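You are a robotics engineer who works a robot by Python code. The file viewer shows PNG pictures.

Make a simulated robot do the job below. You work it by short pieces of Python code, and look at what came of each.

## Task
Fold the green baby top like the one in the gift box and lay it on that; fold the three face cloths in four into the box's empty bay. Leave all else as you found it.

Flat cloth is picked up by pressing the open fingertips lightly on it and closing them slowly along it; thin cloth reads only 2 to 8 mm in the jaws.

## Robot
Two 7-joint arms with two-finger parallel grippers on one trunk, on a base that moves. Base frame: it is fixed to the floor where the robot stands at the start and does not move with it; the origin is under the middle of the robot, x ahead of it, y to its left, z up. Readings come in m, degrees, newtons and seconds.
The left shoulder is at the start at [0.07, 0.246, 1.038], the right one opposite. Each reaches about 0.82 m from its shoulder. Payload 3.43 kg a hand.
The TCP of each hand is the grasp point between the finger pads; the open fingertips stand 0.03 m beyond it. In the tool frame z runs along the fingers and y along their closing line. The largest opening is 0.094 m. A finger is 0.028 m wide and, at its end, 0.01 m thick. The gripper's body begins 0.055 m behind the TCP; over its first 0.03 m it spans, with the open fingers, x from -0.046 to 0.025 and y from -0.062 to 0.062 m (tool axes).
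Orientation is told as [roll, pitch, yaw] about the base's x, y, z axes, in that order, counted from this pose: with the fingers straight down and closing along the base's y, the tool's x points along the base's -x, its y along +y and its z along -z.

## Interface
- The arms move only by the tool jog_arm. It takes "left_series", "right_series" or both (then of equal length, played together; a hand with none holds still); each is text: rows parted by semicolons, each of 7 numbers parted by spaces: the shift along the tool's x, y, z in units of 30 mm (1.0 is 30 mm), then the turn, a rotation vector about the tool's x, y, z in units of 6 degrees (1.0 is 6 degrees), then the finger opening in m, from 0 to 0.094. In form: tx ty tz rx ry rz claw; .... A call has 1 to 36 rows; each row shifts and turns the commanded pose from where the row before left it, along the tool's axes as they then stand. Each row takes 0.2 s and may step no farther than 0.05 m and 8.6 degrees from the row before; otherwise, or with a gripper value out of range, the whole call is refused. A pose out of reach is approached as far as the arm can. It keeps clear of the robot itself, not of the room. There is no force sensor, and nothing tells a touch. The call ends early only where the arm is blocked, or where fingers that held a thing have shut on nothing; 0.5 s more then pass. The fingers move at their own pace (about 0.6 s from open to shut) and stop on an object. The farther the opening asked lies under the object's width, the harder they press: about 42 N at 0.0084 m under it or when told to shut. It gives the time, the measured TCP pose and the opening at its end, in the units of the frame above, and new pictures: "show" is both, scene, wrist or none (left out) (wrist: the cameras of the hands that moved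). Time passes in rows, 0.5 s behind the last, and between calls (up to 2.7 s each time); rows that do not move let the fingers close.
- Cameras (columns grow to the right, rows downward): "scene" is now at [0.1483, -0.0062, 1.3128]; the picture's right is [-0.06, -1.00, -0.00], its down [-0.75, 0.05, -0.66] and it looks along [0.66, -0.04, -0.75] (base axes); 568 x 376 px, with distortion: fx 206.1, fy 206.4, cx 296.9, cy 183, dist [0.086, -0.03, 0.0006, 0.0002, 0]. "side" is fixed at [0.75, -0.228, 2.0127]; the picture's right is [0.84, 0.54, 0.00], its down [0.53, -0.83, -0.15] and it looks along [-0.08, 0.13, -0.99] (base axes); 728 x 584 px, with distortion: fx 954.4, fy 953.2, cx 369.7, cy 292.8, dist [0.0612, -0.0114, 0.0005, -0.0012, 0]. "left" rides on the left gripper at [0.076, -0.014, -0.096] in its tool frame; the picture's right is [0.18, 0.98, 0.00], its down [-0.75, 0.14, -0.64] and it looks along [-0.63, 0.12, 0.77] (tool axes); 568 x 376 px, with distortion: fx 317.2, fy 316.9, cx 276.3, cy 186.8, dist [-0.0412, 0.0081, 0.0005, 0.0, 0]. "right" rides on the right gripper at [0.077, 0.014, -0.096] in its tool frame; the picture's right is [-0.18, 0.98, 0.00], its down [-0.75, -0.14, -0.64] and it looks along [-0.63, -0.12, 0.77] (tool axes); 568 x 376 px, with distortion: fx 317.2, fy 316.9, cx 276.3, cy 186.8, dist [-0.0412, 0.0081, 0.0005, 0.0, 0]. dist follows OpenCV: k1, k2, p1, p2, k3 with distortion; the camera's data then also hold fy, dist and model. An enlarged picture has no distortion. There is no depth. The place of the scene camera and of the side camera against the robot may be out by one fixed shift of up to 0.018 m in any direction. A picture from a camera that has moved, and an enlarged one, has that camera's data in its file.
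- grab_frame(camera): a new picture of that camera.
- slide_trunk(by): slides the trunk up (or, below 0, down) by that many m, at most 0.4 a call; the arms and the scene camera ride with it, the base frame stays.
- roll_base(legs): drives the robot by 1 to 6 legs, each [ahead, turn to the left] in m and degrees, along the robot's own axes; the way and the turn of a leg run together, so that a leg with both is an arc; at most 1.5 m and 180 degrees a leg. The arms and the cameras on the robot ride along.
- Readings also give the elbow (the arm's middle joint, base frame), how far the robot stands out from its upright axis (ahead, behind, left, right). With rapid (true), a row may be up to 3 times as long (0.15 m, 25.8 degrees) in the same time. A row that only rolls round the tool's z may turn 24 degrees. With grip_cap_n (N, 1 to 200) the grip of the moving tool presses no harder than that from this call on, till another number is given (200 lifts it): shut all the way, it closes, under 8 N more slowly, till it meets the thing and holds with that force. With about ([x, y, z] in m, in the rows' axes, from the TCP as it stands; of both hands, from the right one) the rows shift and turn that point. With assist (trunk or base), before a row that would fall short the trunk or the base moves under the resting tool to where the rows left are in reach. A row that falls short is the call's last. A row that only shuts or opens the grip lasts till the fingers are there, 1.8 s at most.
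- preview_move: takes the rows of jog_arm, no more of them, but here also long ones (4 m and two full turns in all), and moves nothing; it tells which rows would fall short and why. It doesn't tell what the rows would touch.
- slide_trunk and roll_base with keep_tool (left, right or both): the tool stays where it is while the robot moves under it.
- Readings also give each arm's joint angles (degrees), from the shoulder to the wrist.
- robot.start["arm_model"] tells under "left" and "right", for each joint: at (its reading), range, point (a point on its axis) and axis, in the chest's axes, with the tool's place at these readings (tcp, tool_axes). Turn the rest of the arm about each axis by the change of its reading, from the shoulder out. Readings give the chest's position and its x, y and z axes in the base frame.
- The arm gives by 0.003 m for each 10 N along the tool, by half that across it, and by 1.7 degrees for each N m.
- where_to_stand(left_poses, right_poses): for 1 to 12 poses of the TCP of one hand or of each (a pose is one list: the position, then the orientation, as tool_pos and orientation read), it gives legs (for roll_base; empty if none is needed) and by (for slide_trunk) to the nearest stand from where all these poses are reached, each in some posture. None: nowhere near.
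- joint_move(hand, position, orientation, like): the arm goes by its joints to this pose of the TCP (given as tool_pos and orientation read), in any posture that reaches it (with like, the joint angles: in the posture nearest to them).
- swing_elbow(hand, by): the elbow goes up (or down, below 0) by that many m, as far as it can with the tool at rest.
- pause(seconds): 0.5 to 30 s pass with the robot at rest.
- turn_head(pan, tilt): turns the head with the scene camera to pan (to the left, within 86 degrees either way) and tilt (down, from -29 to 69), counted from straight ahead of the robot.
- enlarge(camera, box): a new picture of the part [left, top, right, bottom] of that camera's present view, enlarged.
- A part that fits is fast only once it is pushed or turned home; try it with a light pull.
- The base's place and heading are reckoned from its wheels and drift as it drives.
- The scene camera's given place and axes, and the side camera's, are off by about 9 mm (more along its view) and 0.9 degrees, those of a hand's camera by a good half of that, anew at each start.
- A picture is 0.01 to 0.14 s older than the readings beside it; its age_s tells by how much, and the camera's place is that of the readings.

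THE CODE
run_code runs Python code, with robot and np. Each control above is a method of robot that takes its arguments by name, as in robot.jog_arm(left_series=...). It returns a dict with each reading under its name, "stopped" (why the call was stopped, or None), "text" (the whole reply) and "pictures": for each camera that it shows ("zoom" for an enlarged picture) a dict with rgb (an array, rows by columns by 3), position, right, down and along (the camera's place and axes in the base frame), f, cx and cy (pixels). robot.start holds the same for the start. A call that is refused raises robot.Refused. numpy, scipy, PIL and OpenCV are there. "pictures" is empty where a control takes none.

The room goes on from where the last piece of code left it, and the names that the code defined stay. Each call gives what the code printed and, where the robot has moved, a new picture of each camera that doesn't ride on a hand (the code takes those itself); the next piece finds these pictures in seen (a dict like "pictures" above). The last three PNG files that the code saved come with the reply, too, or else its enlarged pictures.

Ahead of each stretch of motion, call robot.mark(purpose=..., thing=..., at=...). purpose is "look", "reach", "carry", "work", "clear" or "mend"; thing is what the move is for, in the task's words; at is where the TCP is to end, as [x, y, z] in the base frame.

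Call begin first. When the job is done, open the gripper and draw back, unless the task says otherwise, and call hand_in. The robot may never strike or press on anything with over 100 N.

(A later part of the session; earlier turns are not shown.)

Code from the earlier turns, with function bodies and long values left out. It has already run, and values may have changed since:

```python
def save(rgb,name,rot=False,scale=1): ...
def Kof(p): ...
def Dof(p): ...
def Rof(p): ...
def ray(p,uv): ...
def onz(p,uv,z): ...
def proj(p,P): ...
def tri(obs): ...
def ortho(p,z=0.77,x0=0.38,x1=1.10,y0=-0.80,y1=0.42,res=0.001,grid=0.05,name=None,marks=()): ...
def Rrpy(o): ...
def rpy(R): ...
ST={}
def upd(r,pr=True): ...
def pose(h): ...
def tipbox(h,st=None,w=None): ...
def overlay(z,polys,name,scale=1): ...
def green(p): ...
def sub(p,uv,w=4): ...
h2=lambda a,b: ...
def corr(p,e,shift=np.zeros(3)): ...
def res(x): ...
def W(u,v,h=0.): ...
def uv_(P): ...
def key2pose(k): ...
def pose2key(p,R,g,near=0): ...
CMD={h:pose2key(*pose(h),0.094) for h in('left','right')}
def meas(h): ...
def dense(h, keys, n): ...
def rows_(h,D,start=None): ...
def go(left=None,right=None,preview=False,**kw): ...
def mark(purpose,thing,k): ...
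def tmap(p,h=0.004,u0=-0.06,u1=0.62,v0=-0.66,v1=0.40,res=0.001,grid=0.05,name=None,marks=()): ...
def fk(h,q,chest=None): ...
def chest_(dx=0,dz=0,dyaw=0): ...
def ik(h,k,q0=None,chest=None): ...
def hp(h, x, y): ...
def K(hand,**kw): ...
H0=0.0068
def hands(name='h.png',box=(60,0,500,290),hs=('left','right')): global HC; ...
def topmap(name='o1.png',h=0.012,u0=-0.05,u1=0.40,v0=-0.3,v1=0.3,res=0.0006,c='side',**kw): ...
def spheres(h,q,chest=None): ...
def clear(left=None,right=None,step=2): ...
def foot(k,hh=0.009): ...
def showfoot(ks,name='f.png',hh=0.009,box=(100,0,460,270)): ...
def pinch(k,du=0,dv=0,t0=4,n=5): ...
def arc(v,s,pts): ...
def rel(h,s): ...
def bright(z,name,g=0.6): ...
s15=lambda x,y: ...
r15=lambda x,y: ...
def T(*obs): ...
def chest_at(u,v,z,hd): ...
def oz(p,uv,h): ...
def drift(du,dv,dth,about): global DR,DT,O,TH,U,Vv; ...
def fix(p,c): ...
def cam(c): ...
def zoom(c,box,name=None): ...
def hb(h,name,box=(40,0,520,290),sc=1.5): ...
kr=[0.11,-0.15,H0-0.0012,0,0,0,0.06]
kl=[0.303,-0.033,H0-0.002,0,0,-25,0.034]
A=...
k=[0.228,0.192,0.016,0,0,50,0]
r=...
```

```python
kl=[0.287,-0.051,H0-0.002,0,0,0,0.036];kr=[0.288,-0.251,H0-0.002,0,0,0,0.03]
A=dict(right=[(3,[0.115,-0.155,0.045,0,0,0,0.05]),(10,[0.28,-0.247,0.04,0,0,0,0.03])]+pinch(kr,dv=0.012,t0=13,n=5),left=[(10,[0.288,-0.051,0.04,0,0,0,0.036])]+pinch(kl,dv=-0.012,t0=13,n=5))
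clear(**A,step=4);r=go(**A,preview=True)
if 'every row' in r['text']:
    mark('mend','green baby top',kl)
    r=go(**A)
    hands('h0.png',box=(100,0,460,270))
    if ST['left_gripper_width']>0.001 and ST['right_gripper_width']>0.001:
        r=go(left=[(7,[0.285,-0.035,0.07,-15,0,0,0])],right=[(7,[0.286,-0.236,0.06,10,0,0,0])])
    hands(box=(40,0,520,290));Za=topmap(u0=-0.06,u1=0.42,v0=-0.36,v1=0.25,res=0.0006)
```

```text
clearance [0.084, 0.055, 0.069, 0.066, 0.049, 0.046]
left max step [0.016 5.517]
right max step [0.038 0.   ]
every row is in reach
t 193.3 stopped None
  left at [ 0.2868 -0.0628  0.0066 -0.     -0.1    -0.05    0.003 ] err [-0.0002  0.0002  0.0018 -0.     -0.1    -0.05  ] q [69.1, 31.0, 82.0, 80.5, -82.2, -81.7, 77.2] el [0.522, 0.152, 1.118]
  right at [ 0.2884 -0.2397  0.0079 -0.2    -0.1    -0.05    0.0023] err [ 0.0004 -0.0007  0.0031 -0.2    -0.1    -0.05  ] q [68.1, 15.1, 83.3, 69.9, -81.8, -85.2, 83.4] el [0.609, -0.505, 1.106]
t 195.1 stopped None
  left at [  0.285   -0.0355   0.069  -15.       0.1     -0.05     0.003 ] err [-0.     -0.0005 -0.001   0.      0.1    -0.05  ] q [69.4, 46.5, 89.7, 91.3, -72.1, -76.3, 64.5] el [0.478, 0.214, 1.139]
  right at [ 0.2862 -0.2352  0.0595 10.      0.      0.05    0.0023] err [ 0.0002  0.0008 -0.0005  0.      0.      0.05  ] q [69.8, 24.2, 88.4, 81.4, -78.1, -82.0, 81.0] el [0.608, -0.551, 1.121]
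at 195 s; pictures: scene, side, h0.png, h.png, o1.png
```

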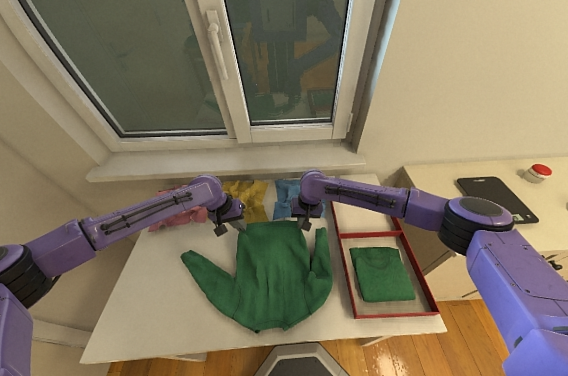

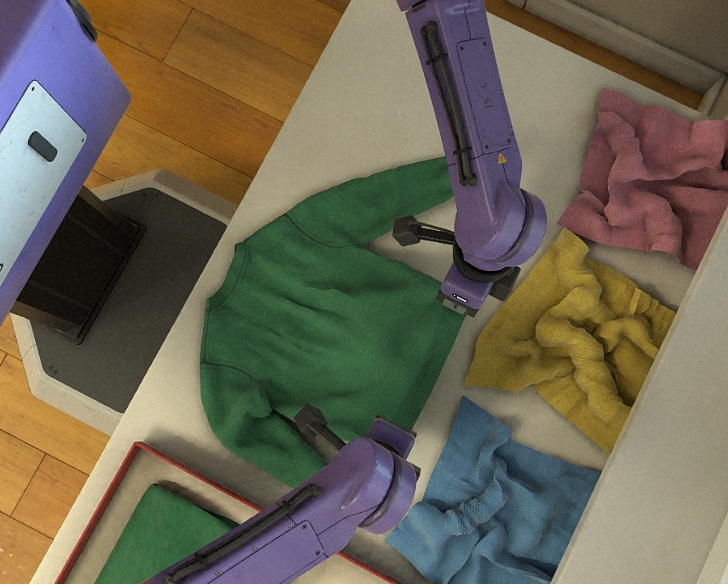

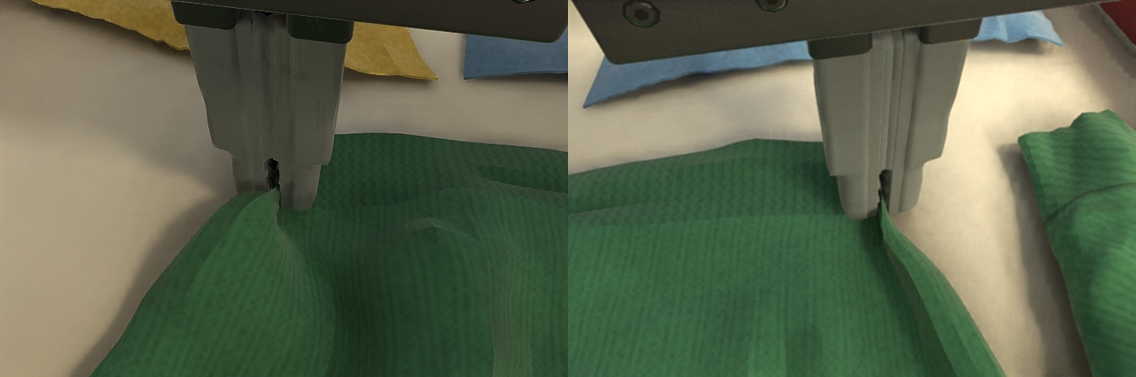

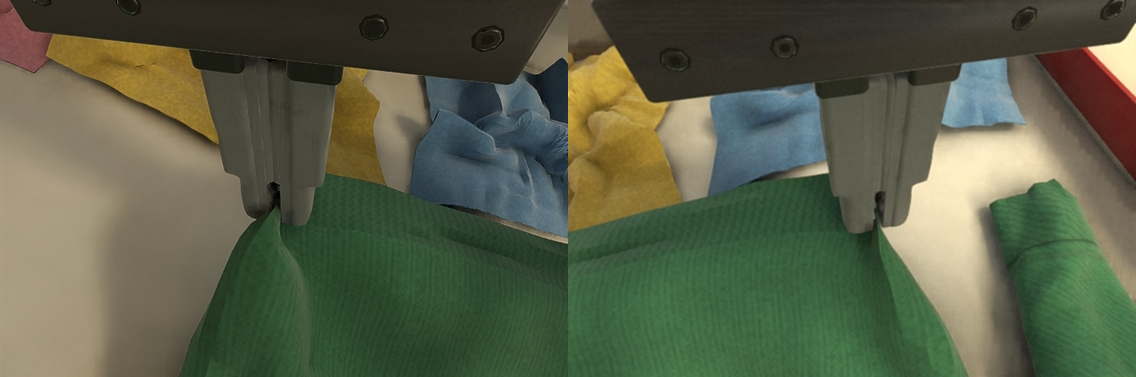

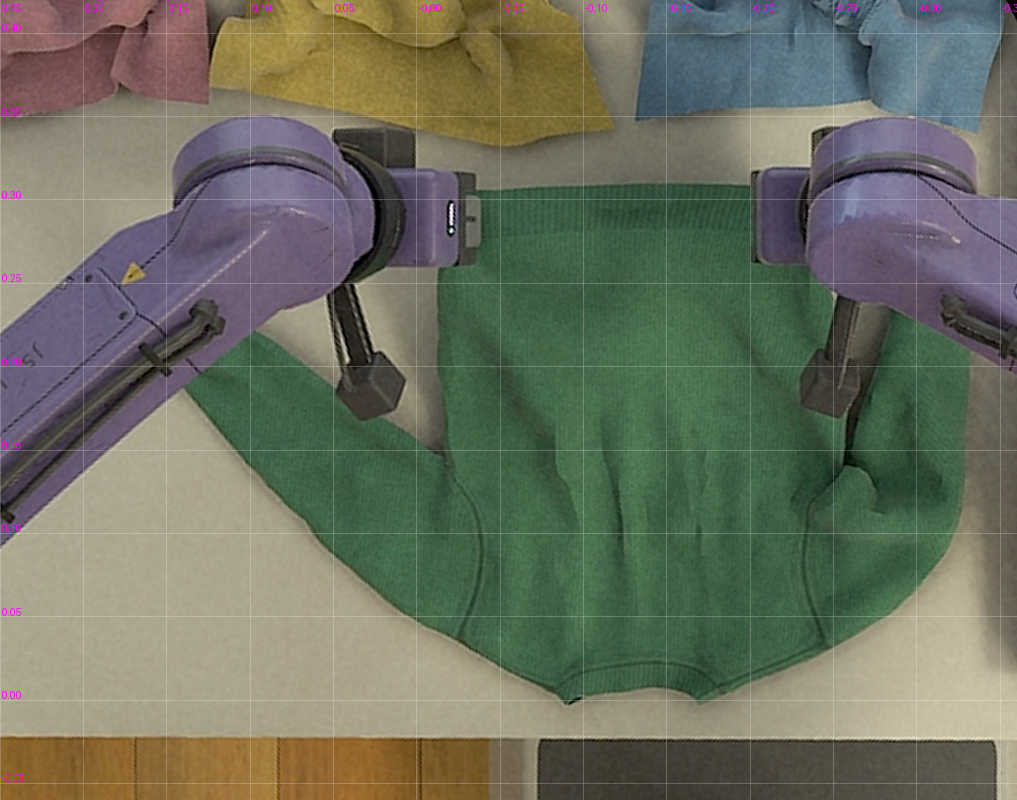

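```python
mark('mend','green baby top',[0.294,-0.034,0.012,-15,0,0,0])
r=go(left=[(6,[0.294,-0.033,0.014,-22,0,0,0]),(8,[0.294,-0.028,0.017,-22,0,0,0.02]),(11,[0.285,-0.01,0.05,-15,0,0,0.03])],right=[(6,[0.295,-0.237,0.0085,0,0,0,0])])
kl=[0.057,-0.275,0.03,0,0,0,0.04]
A=dict(left=[(7,[0.13,-0.07,0.075,-4,0,0,0.04]),(14,[0.06,-0.26,0.055,0,0,0,0.04]),(17,kl)])
clear(**A);r=go(**A,preview=True)
if 'every row' in r['text']:
    mark('reach','green baby top',kl)
    r=go(**A);showfoot({'left':np.array(kl)},hh=0.012);Za=topmap(u0=-0.06,u1=0.42,v0=-0.36,v1=0.25,res=0.0006)
```

```text
t 197.9 stopped None
  left at [  0.2844  -0.0098   0.0492 -15.       0.1      0.15     0.03  ] err [-0.0006  0.0002 -0.0008  0.      0.1     0.15  ] q [67.9, 48.6, 88.7, 89.6, -72.3, -73.4, 59.5] el [0.468, 0.221, 1.136]
  right at [ 0.2954 -0.2374  0.0083  0.      0.      0.15    0.0023] err [ 0.0004 -0.0004 -0.0002  0.      0.      0.15  ] q [68.2, 14.1, 83.5, 67.9, -81.4, -85.0, 81.9] el [0.61, -0.5, 1.107]
clearance [0.127, 0.129, 0.116, 0.102, 0.076, 0.058, 0.065, 0.068, 0.069]
left max step [0.038 1.984]
every row is in reach
t 201.9 stopped None
  left at [ 0.0562 -0.2747  0.0294 -0.1     0.1    -0.05    0.039 ] err [-0.0008  0.0003 -0.0006 -0.1     0.1    -0.05  ] q [65.5, 6.3, 75.2, 102.5, -89.3, -95.2, 130.8] el [0.551, 0.034, 1.089]
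at 202 s; pictures: scene, side, f.png, o1.png
```

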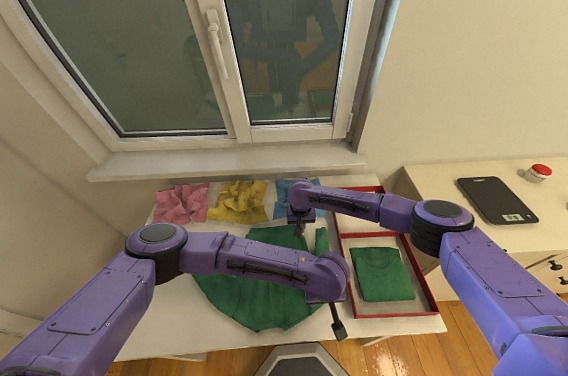

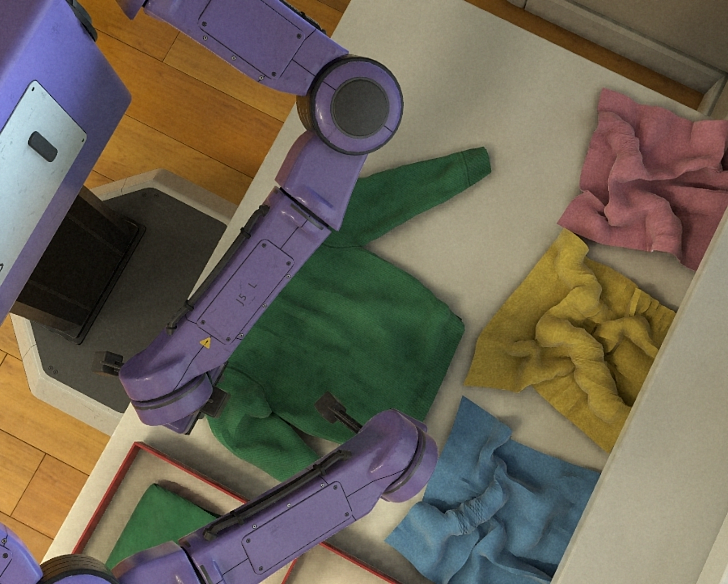

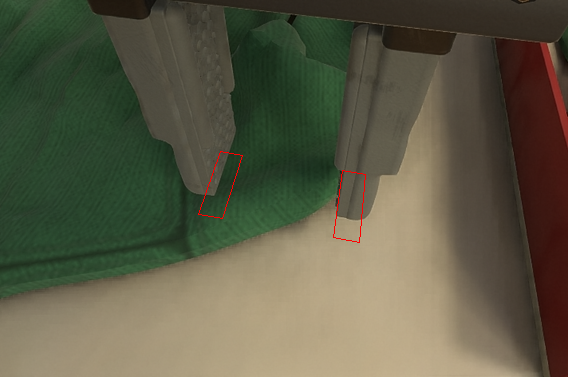

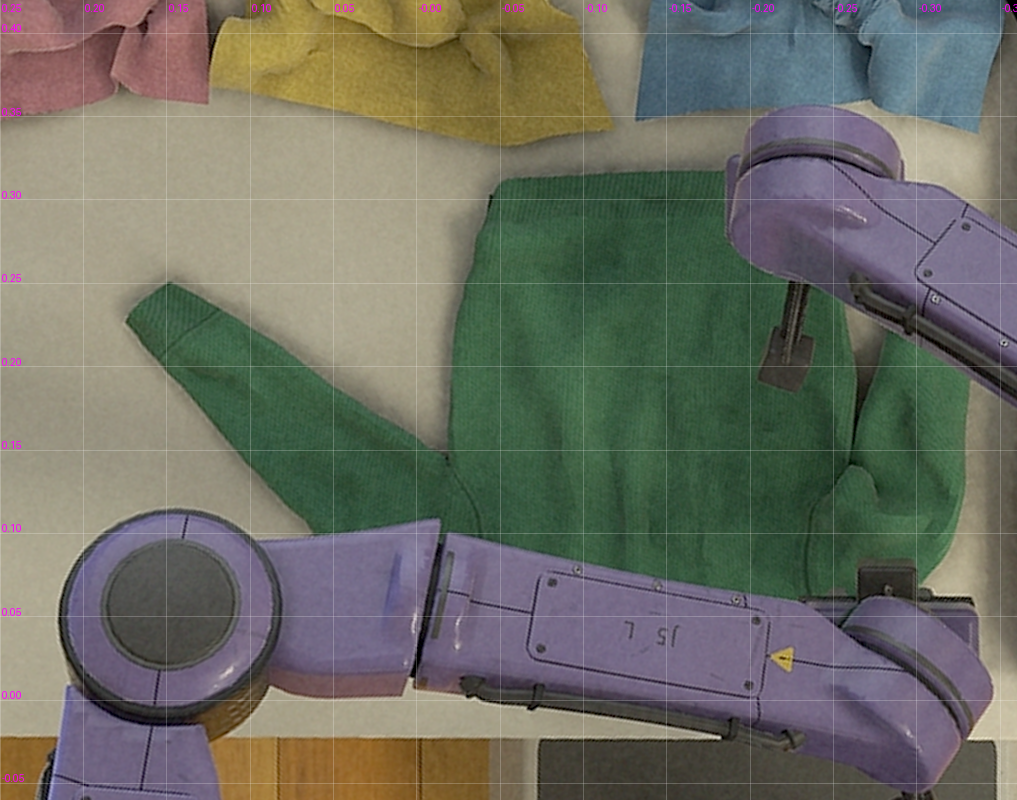

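```python
kl=[0.062,-0.273,H0-0.002,0,0,0,0.038]
mark('reach','green baby top',kl)
r=go(left=pinch(kl,dv=0.016,t0=3,n=5))
if ST['left_gripper_width']>0.001:
    L=[(3,[0.061,-0.243,0.033,-4,0,0,0]),(8,[0.06,-0.192,0.06,-18,0,0,0])]
    Rr=[(3,[0.295,-0.228,0.025,-8,0,0,0]),(8,[0.295,-0.195,0.043,-28,0,0,0])]
    clear(left=L,right=Rr);r=go(left=L,right=Rr,preview=True)
    if 'every row' in r['text']:
        mark('work','green baby top',L[-1][1])
        r=go(left=L,right=Rr)
hands();Za=topmap(u0=-0.06,u1=0.42,v0=-0.36,v1=0.1,res=0.0006)
```

```text
t 204.9 stopped None
  left at [ 0.0616 -0.2576  0.0064 -0.3    -0.1    -0.25    0.0034] err [-0.0004 -0.0006  0.0016 -0.3    -0.1    -0.25  ] q [63.6, 9.3, 73.6, 102.0, -93.5, -91.7, 127.4] el [0.545, 0.049, 1.081]
clearance [0.062, 0.063, 0.063, 0.057]
left max step [0.016 3.589]
right max step [0.011 4.991]
every row is in reach
t 207.1 stopped None
  left at [  0.0592  -0.1921   0.0598 -18.1     -0.1     -0.25     0.0032] err [-0.0008 -0.0001 -0.0002 -0.1    -0.1    -0.25  ] q [63.0, 38.6, 78.6, 126.9, -104.5, -74.6, 114.2] el [0.489, 0.184, 1.101]
  right at [  0.2956  -0.1948   0.0424 -28.3      0.2     -0.05     0.0023] err [ 0.0006  0.0002 -0.0006 -0.3     0.2    -0.05  ] q [69.6, -20.4, 74.9, 28.4, -72.4, -113.2, 91.5] el [0.569, -0.334, 1.119]
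at 207 s; pictures: scene, side, h.png, o1.png
```

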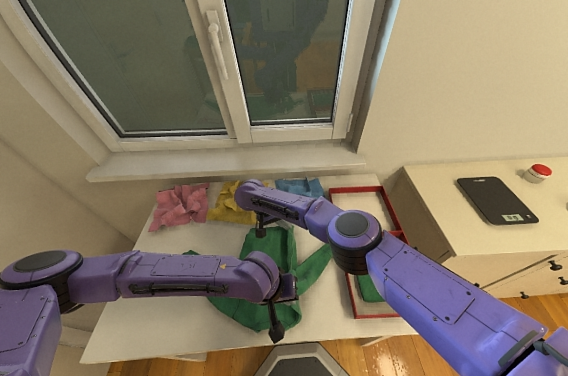

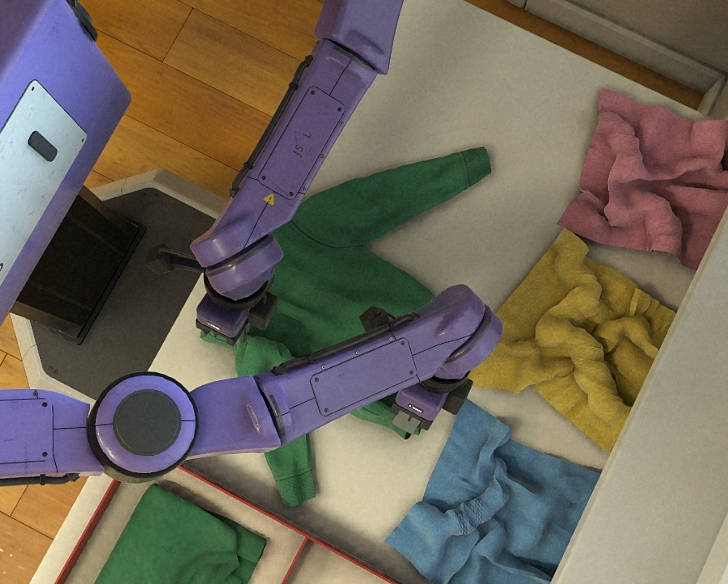

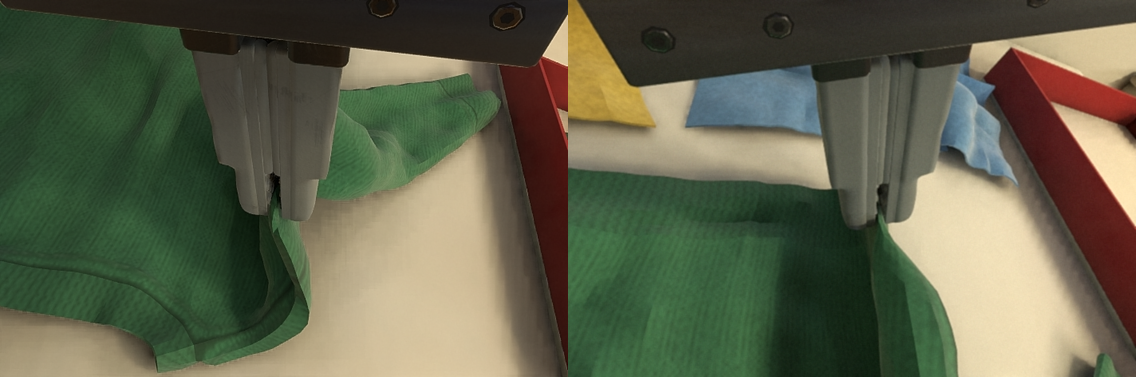

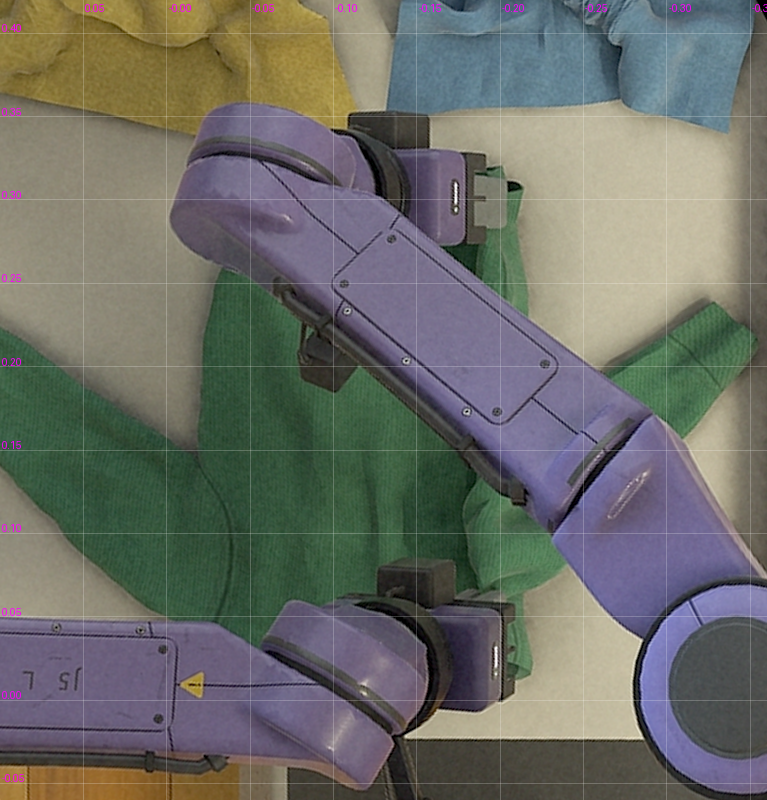

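```python
L=[(3,[0.06,-0.180,0.047,-27,0,0,0]),(6,[0.06,-0.178,0.028,-35,0,0,0])]
Rr=[(3,[0.295,-0.185,0.036,-35,-7,0,0]),(6,[0.295,-0.185,0.024,-41,-13,0,0]),(7,[0.295,-0.185,0.025,-41,-13,0,0.018]),(8,[0.294,-0.182,0.028,-41,-13,0,0.018]),(11,[0.288,-0.165,0.05,-33,-13,0,0.018])]
clear(left=L,right=Rr);r=go(left=L,right=Rr,preview=True)
if 'every row' in r['text']:
    mark('work','green baby top',L[-1][1])
    r=go(left=L,right=Rr)
hands();Za=topmap(u0=-0.06,u1=0.42,v0=-0.4,v1=0.1,res=0.0006)
```

```text
clearance [0.051, 0.037, 0.028, 0.027, 0.031, 0.035]
left max step [0.009 3.495]
right max step [0.012 3.854]
right hand would fall short: row 2, 3, 4, 5 (row 2: the arm would meet the robot's body; short by 0.007 m and 4.0 degrees; the last pose is in reach with the trunk moved by -0.15 m; with assist the robot looks for a place from which the rows are in reach)
at 207 s; pictures: scene, side, h.png, o1.png
```

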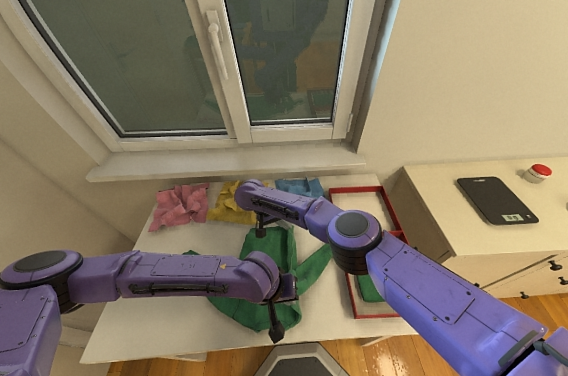

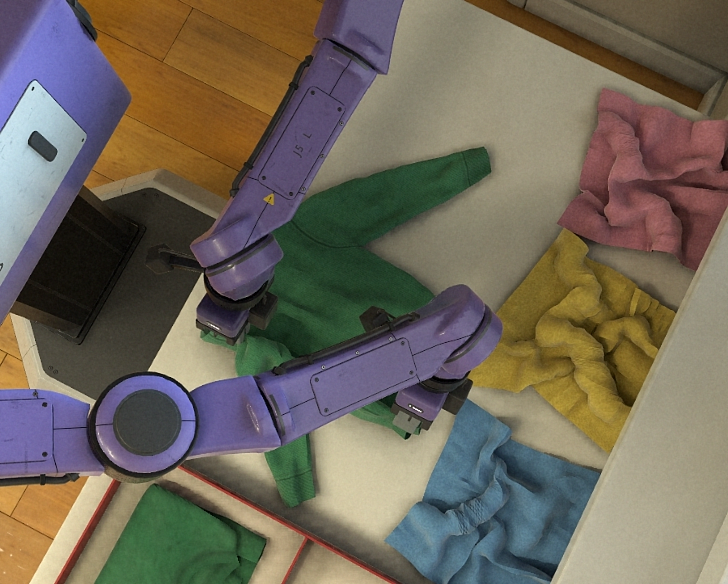

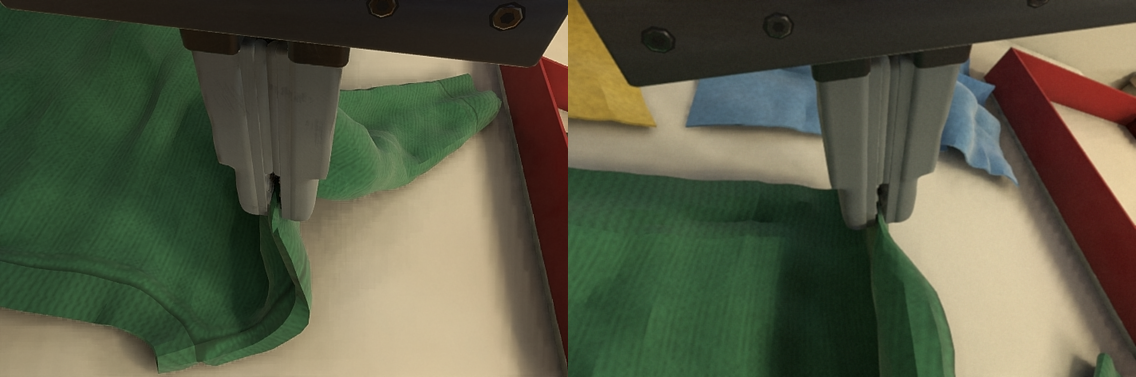

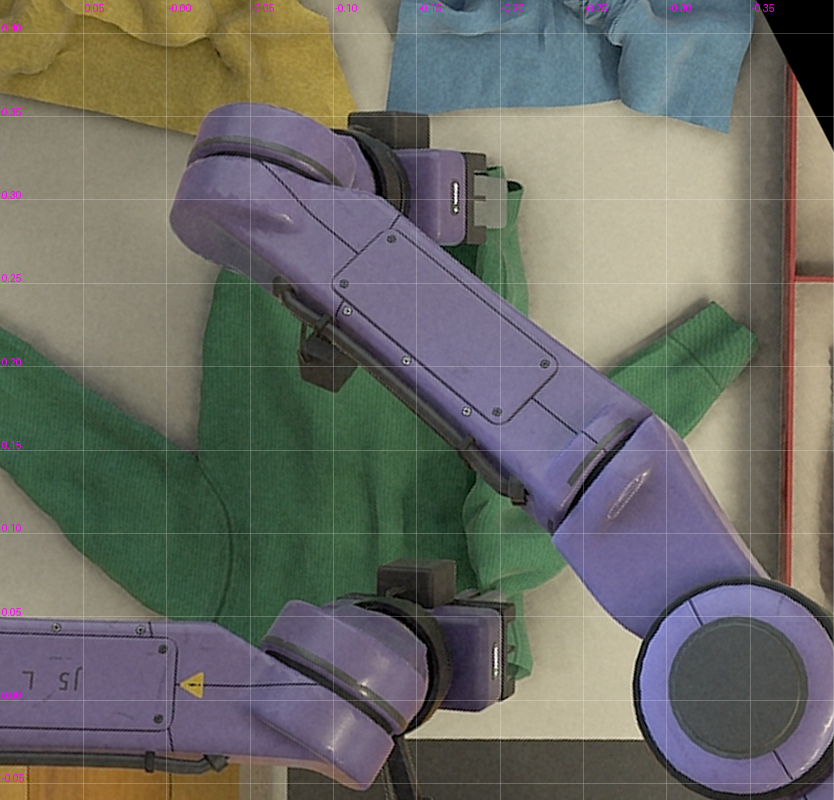

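```python
Rr=[(3,[0.295,-0.185,0.035,-26,-4,0,0]),(6,[0.295,-0.183,0.022,-27,-7,0,0]),(7,[0.295,-0.183,0.023,-26,-7,0,0.018]),(10,[0.293,-0.163,0.028,-20,-7,0,0.018]),(13,[0.288,-0.158,0.055,-14,-6,0,0.02])]
clear(left=L,right=Rr);r=go(left=L,right=Rr,preview=True)
if 'every row' in r['text']:
    mark('work','green baby top',L[-1][1])
    r=go(left=L,right=Rr)
    hands();Za=topmap(u0=-0.06,u1=0.42,v0=-0.4,v1=0.1,res=0.0006)
```

```text
clearance [0.055, 0.05, 0.047, 0.047, 0.046, 0.052, 0.056]
left max step [0.009 3.495]
right max step [0.012 2.423]
every row is in reach
t 210.4 stopped None
  left at [  0.0598  -0.1773   0.0275 -35.       0.2     -0.25     0.0032] err [-0.0002  0.0007 -0.0005  0.      0.2    -0.25  ] q [53.2, 51.8, 79.1, 124.6, -113.8, -44.7, 89.0] el [0.428, 0.229, 1.091]
  right at [  0.2878  -0.158    0.0542 -14.4     -6.2     -0.15     0.0183] err [-0.0002 -0.     -0.0008 -0.4    -0.2    -0.15  ] q [75.0, -7.1, 76.5, 56.3, -76.8, -100.2, 100.2] el [0.605, -0.394, 1.136]
at 210 s; pictures: scene, side, h.png, o1.png
```

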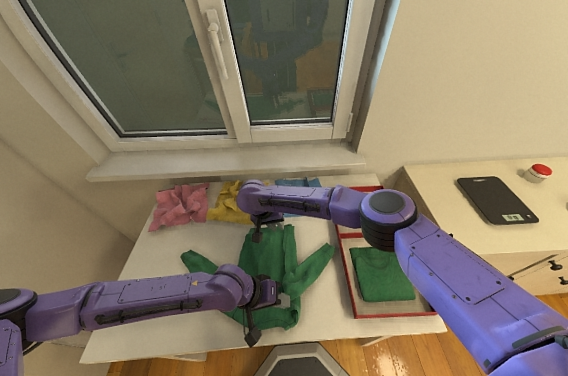

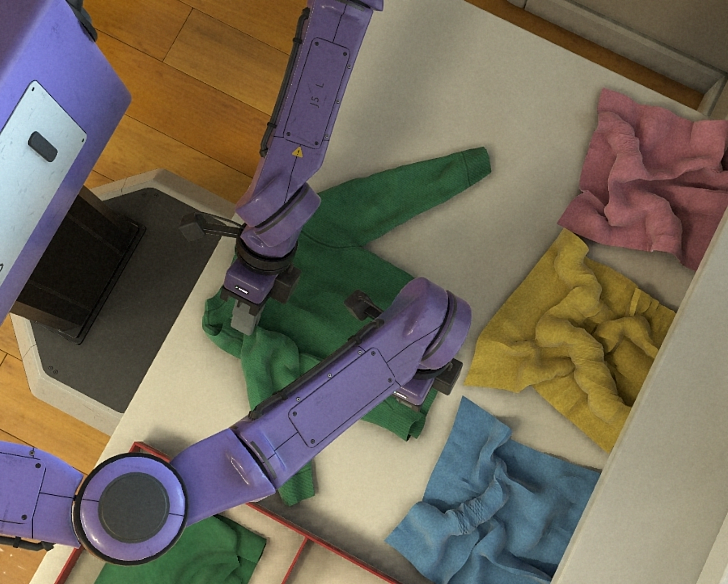

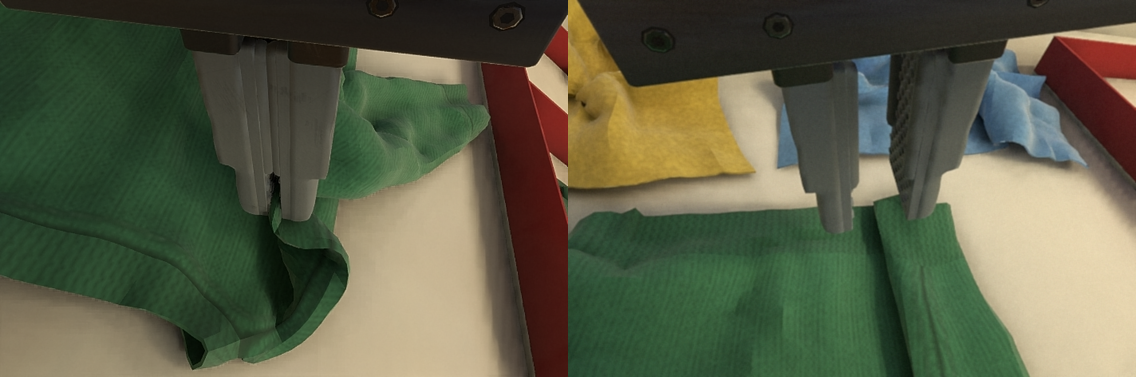

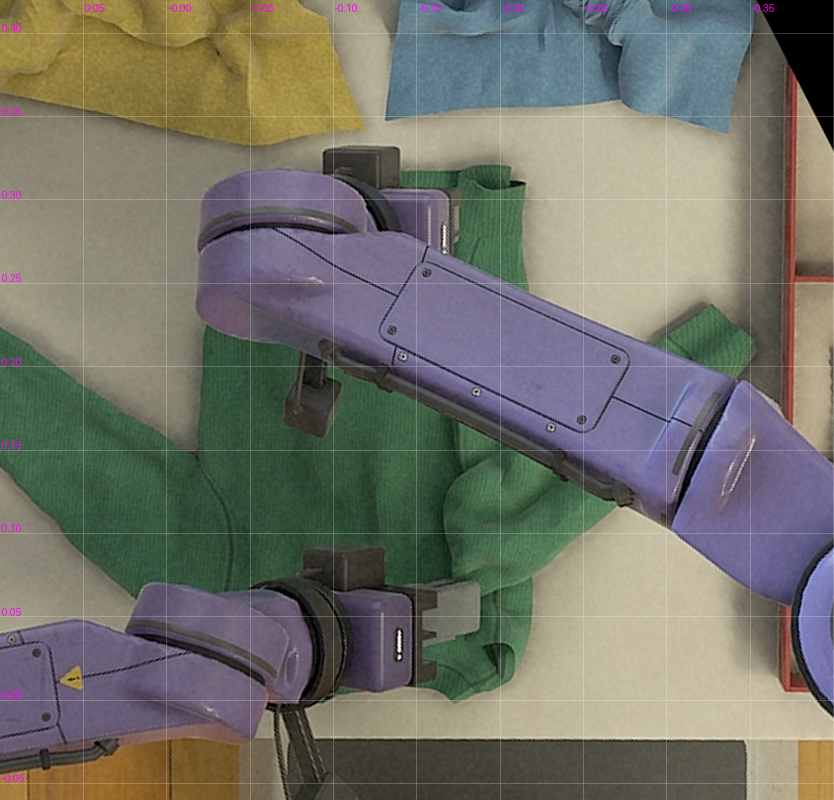

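```python
kc=[0.203,-0.317,0.03,0,0,-45,0.032]
A=dict(right=[(4,[0.275,-0.21,0.075,-8,-3,-12,0.028]),(9,[0.212,-0.308,0.065,0,0,-41,0.032]),(12,kc)])
clear(**A);r=go(**A,preview=True)
if 'every row' in r['text']:
    mark('reach','green baby top',kc)
    r=go(**A);showfoot({'right':np.array(kc)},hh=0.01);Za=topmap(u0=-0.06,u1=0.42,v0=-0.4,v1=0.1,res=0.0006)
```

```text
clearance [0.068, 0.084, 0.093, 0.096, 0.093, 0.087]
right max step [0.03  7.423]
every row is in reach
t 213.3 stopped None
  right at [  0.2029  -0.3168   0.0295  -0.1     -0.1    -44.95     0.0313] err [-0.0001  0.0002 -0.0005 -0.1    -0.1     0.05  ] q [74.3, 37.3, 74.7, 102.6, -85.2, -82.1, 138.8] el [0.591, -0.614, 1.142]
at 213 s; pictures: scene, side, f.png, o1.png
```

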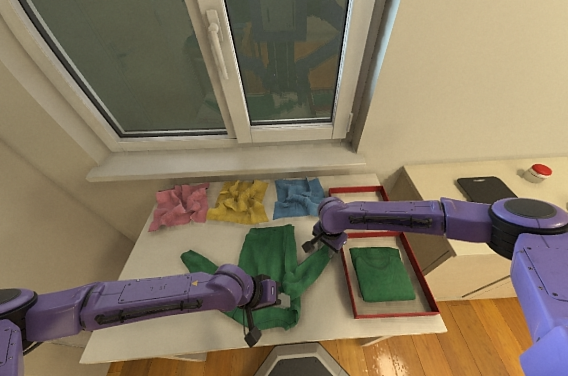

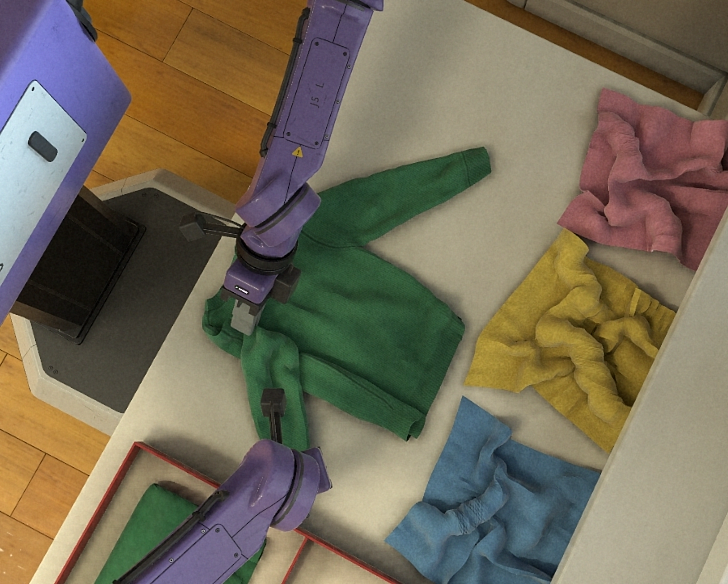

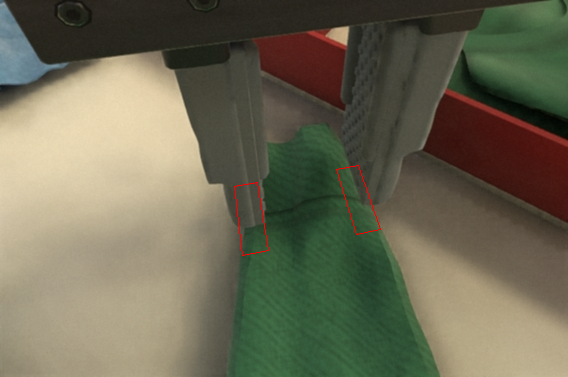

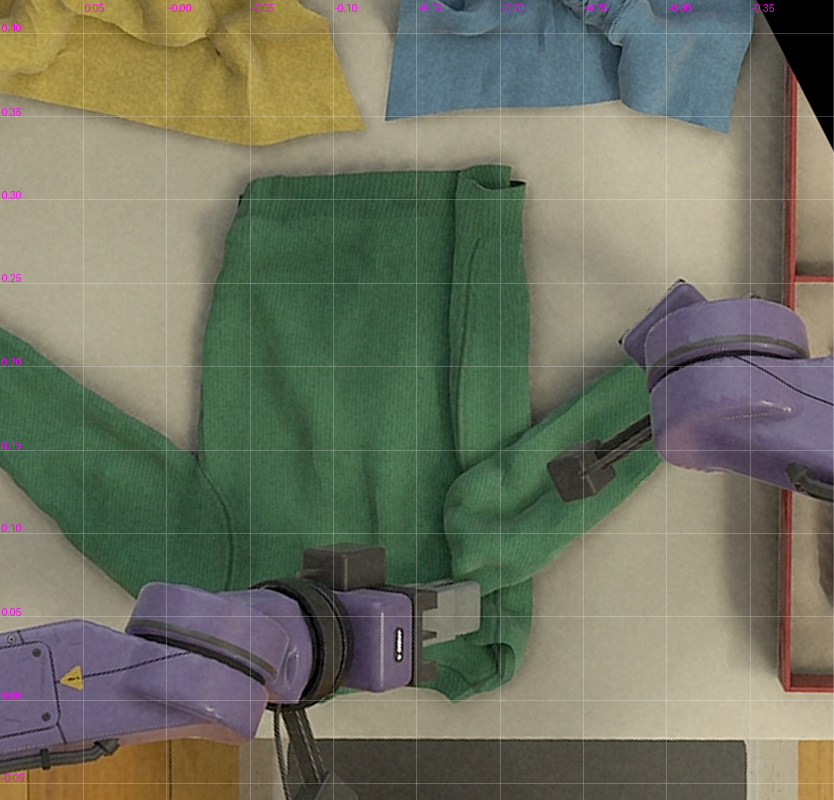

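```python
k=K('right',u=0.206,v=-0.321,h=H0-0.002)
mark('reach','green baby top',k)
r=go(right=pinch(k,du=0.001,dv=0.001,t0=3,n=4))
if ST['right_gripper_width']>0.001:
    A=dict(right=[(3,[0.217,-0.305,0.05,0,0,-38,0]),(7,[0.265,-0.24,0.07,0,0,-18,0]),(12,[0.283,-0.15,0.055,-5,-3,4,0])])
    r=go(**A,preview=True)
    if 'every row' in r['text']:
        mark('work','green baby top',A['right'][-1][1])
        r=go(**A);hands();Za=topmap(u0=-0.06,u1=0.42,v0=-0.4,v1=0.1,res=0.0006)
```

```text
t 215.8 stopped None
  right at [  0.2068  -0.3198   0.0071   0.      -0.4    -45.05     0.0034] err [-0.0002  0.0002  0.0023  0.     -0.4    -0.05  ] q [71.3, 36.1, 74.8, 98.9, -88.0, -79.9, 136.7] el [0.59, -0.609, 1.13]
right max step [0.024 5.785]
every row is in reach
t 218.7 stopped None
  right at [ 0.2824 -0.1495  0.0544 -5.1    -3.1     3.85    0.0034] err [-0.0006  0.0005 -0.0006 -0.1    -0.1    -0.15  ] q [73.9, -0.7, 80.5, 62.8, -77.9, -93.0, 91.5] el [0.613, -0.425, 1.132]
at 219 s; pictures: scene, side, h.png, o1.png
```

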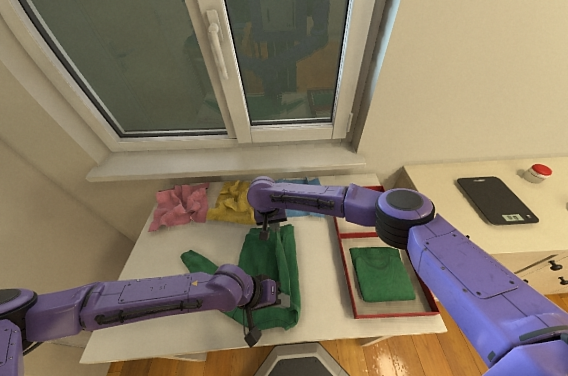

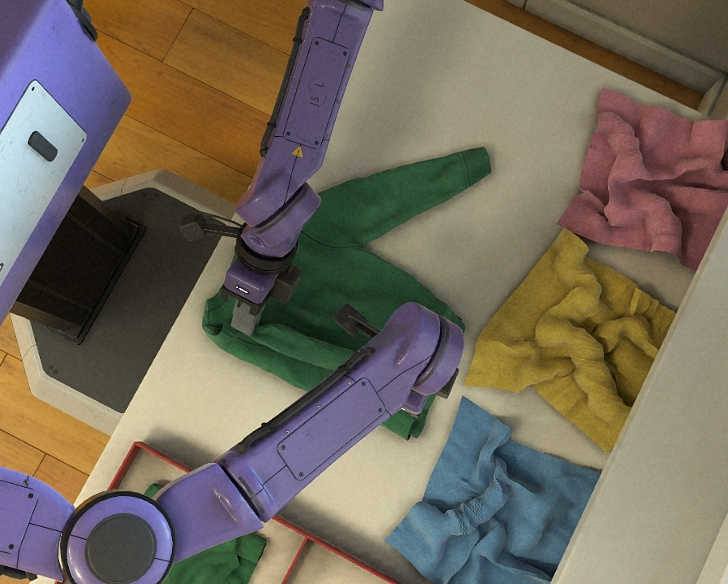

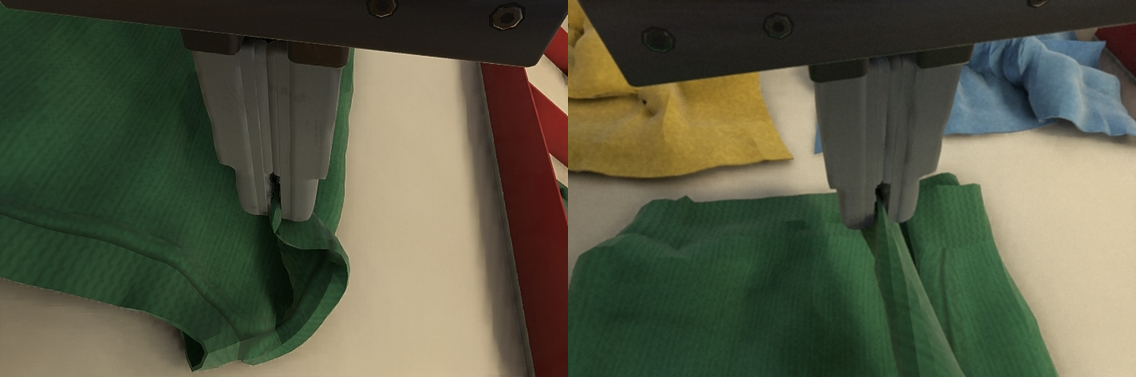

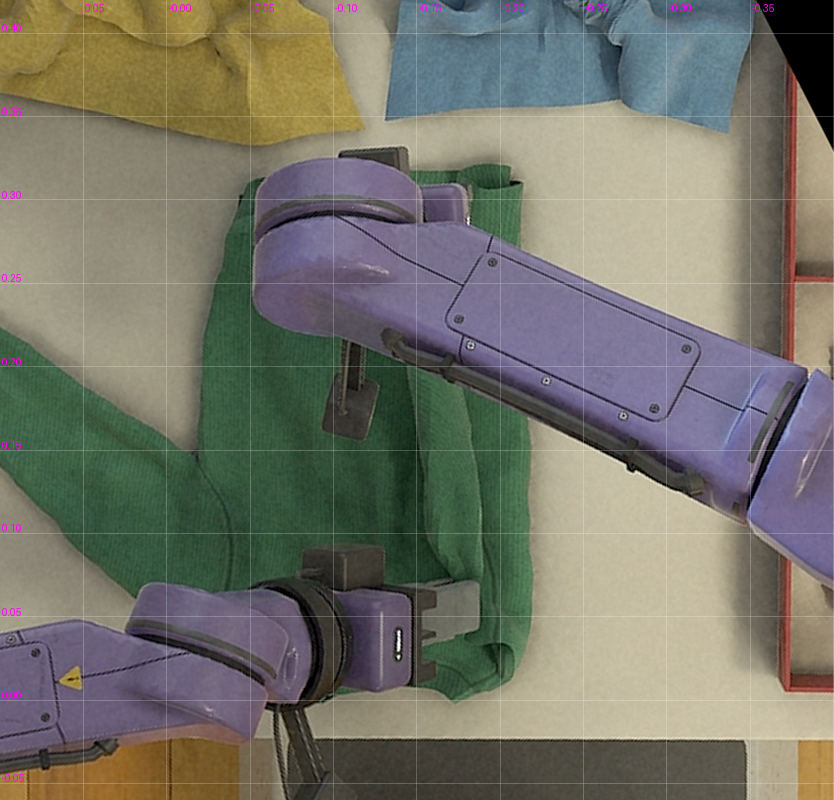

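```python
Rr=[(5,[0.282,-0.168,0.022,-22,-6,2,0]),(6,[0.282,-0.168,0.023,-22,-6,2,0.018]),(7,[0.282,-0.165,0.027,-21,-6,2,0.018]),(11,[0.265,-0.17,0.07,-10,-4,2,0.028])]
L=[(5,[0.06,-0.176,0.025,-40,0,0,0]),(6,[0.06,-0.176,0.026,-40,0,0,0.018]),(7,[0.06,-0.173,0.029,-40,0,0,0.018]),(11,[0.07,-0.125,0.075,-25,0,-8,0.028])]
r=go(left=L,right=Rr,preview=True)
if 'every row' in r['text']:
    mark('work','green baby top',Rr[0][1])
    r=go(left=L,right=Rr)
    kl=[0.30,-0.035,0.05,0,0,-180,0.04];kr=[0.06,-0.13,0.07,0,0,0,0.04]
    A=dict(left=[(5,[0.12,-0.03,0.085,-8,0,-38,0.034]),(14,[0.25,0.01,0.085,0,0,-110,0.04]),(25,kl)],right=[(6,[0.22,-0.235,0.085,0,0,0,0.034]),(16,[0.08,-0.21,0.08,0,0,0,0.04]),(23,kr)])
    clear(**A);r=go(**A,preview=True)
```

```text
left max step [0.021 5.772]
right max step [0.016 4.728]
every row is in reach
t 222.4 stopped None
  left at [  0.0697  -0.1243   0.0743 -25.       0.3     -7.95     0.0279] err [-0.0003  0.0007 -0.0007 -0.      0.3     0.05  ] q [67.4, 57.6, 76.4, 131.3, -95.4, -60.0, 83.2] el [0.431, 0.249, 1.142]
  right at [  0.2655  -0.1696   0.0695 -10.2     -4.1      2.05     0.0283] err [ 0.0005  0.0004 -0.0005 -0.2    -0.1     0.05  ] q [77.4, 1.7, 77.5, 70.6, -75.3, -98.6, 101.4] el [0.619, -0.437, 1.148]
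clearance [0.065, 0.103, 0.109, 0.102, 0.109, 0.13, 0.152, 0.162, 0.159, 0.144, 0.135, 0.134, 0.135]
left max step [0.025 8.577]
right max step [0.018 2.516]
every row is in reach
at 222 s; pictures: scene, side
```

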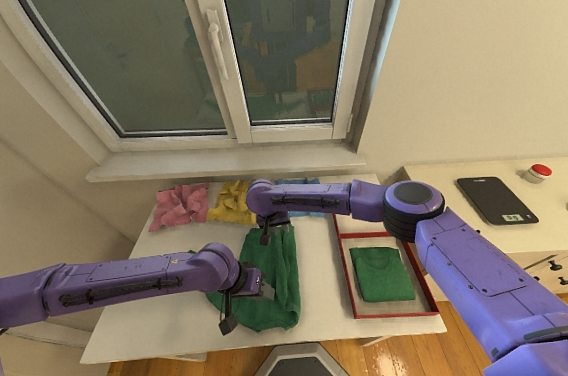

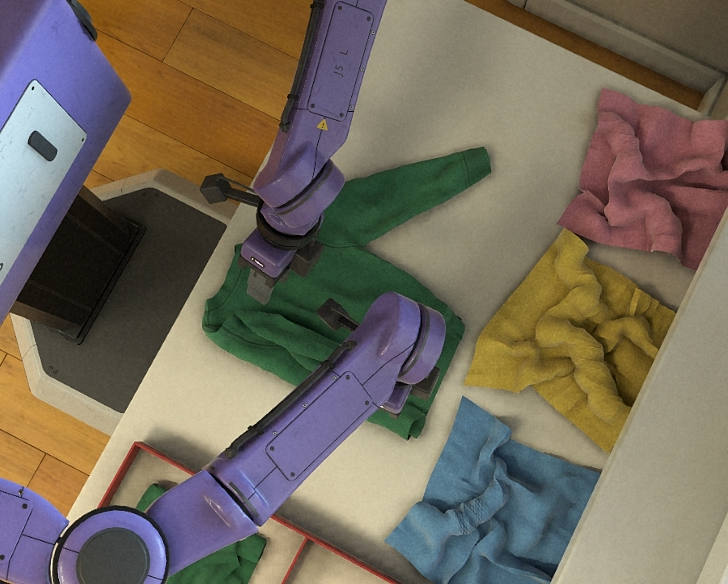

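```python
kl[0]=0.315;A['left'][-1]=(26,kl)
mark('reach','green baby top',kl)
r=go(**A)
Zl=hb('left','z1.png',box=(100,0,460,270));Za=topmap(u0=-0.06,u1=0.42,v0=-0.3,v1=0.22,res=0.0006);bright(zoom('scene',[170,200,330,340]),'z.png',0.7)
```

```text
left max step [0.025 8.655]
Traceback (most recent call last):
  File "code79", line 3, in <module>
    r=go(**A)
  File "code12", line 34, in go
    r=upd(robot.jog_arm(**a,**kw),False)
          ~~~~~~~~~~~~~^^^^^^^^^^
Refused: row 10 steps farther than a row can; nothing moved
at 222 s; pictures: scene, side
```

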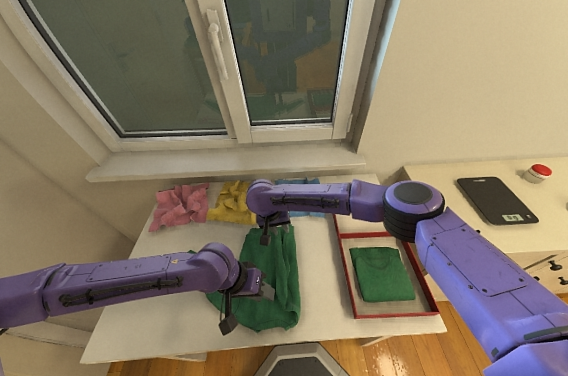

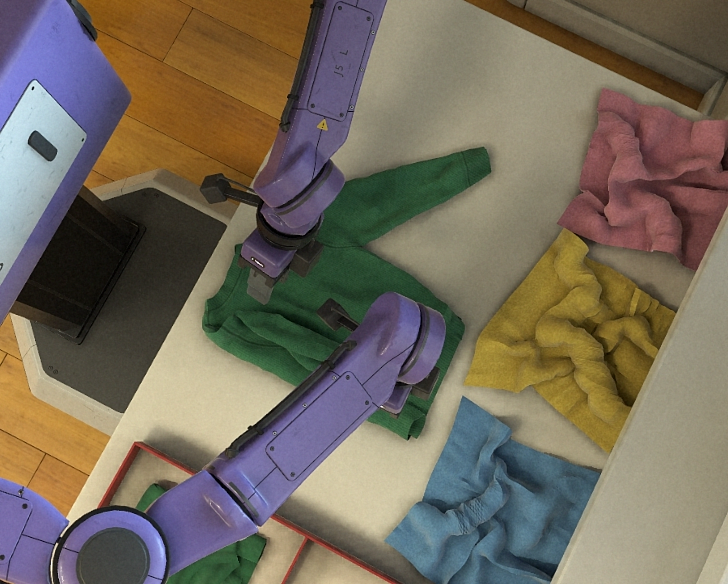

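```python
A['left']=[(5,[0.12,-0.03,0.085,-8,0,-38,0.034]),(15,[0.25,0.01,0.085,0,0,-112,0.04]),(26,kl)]
mark('reach','green baby top',kl)
r=go(**A)
Zl=hb('left','z1.png',box=(100,0,460,270));Za=topmap(u0=-0.06,u1=0.42,v0=-0.3,v1=0.22,res=0.0006);bright(zoom('scene',[170,200,330,340]),'z.png',0.7)
```

```text
t 228.1 stopped None
  left at [   0.3147   -0.0352    0.0489   -0.1      -0.1    -180.05      0.04  ] err [-0.0003 -0.0002 -0.0011 -0.1    -0.1    -0.05  ] q [70.1, 33.9, 88.4, 79.7, -78.1, -89.3, -105.7] el [0.518, 0.165, 1.129]
  right at [ 0.0598 -0.1292  0.068  -0.2    -0.3    -0.25    0.0404] err [-0.0002  0.0008 -0.002  -0.2    -0.3    -0.25  ] q [73.9, 6.7, 74.5, 107.1, -82.6, -94.6, 133.2] el [0.617, -0.463, 1.129]
at 228 s; pictures: scene, side, z1.png, o1.png, z.png
```

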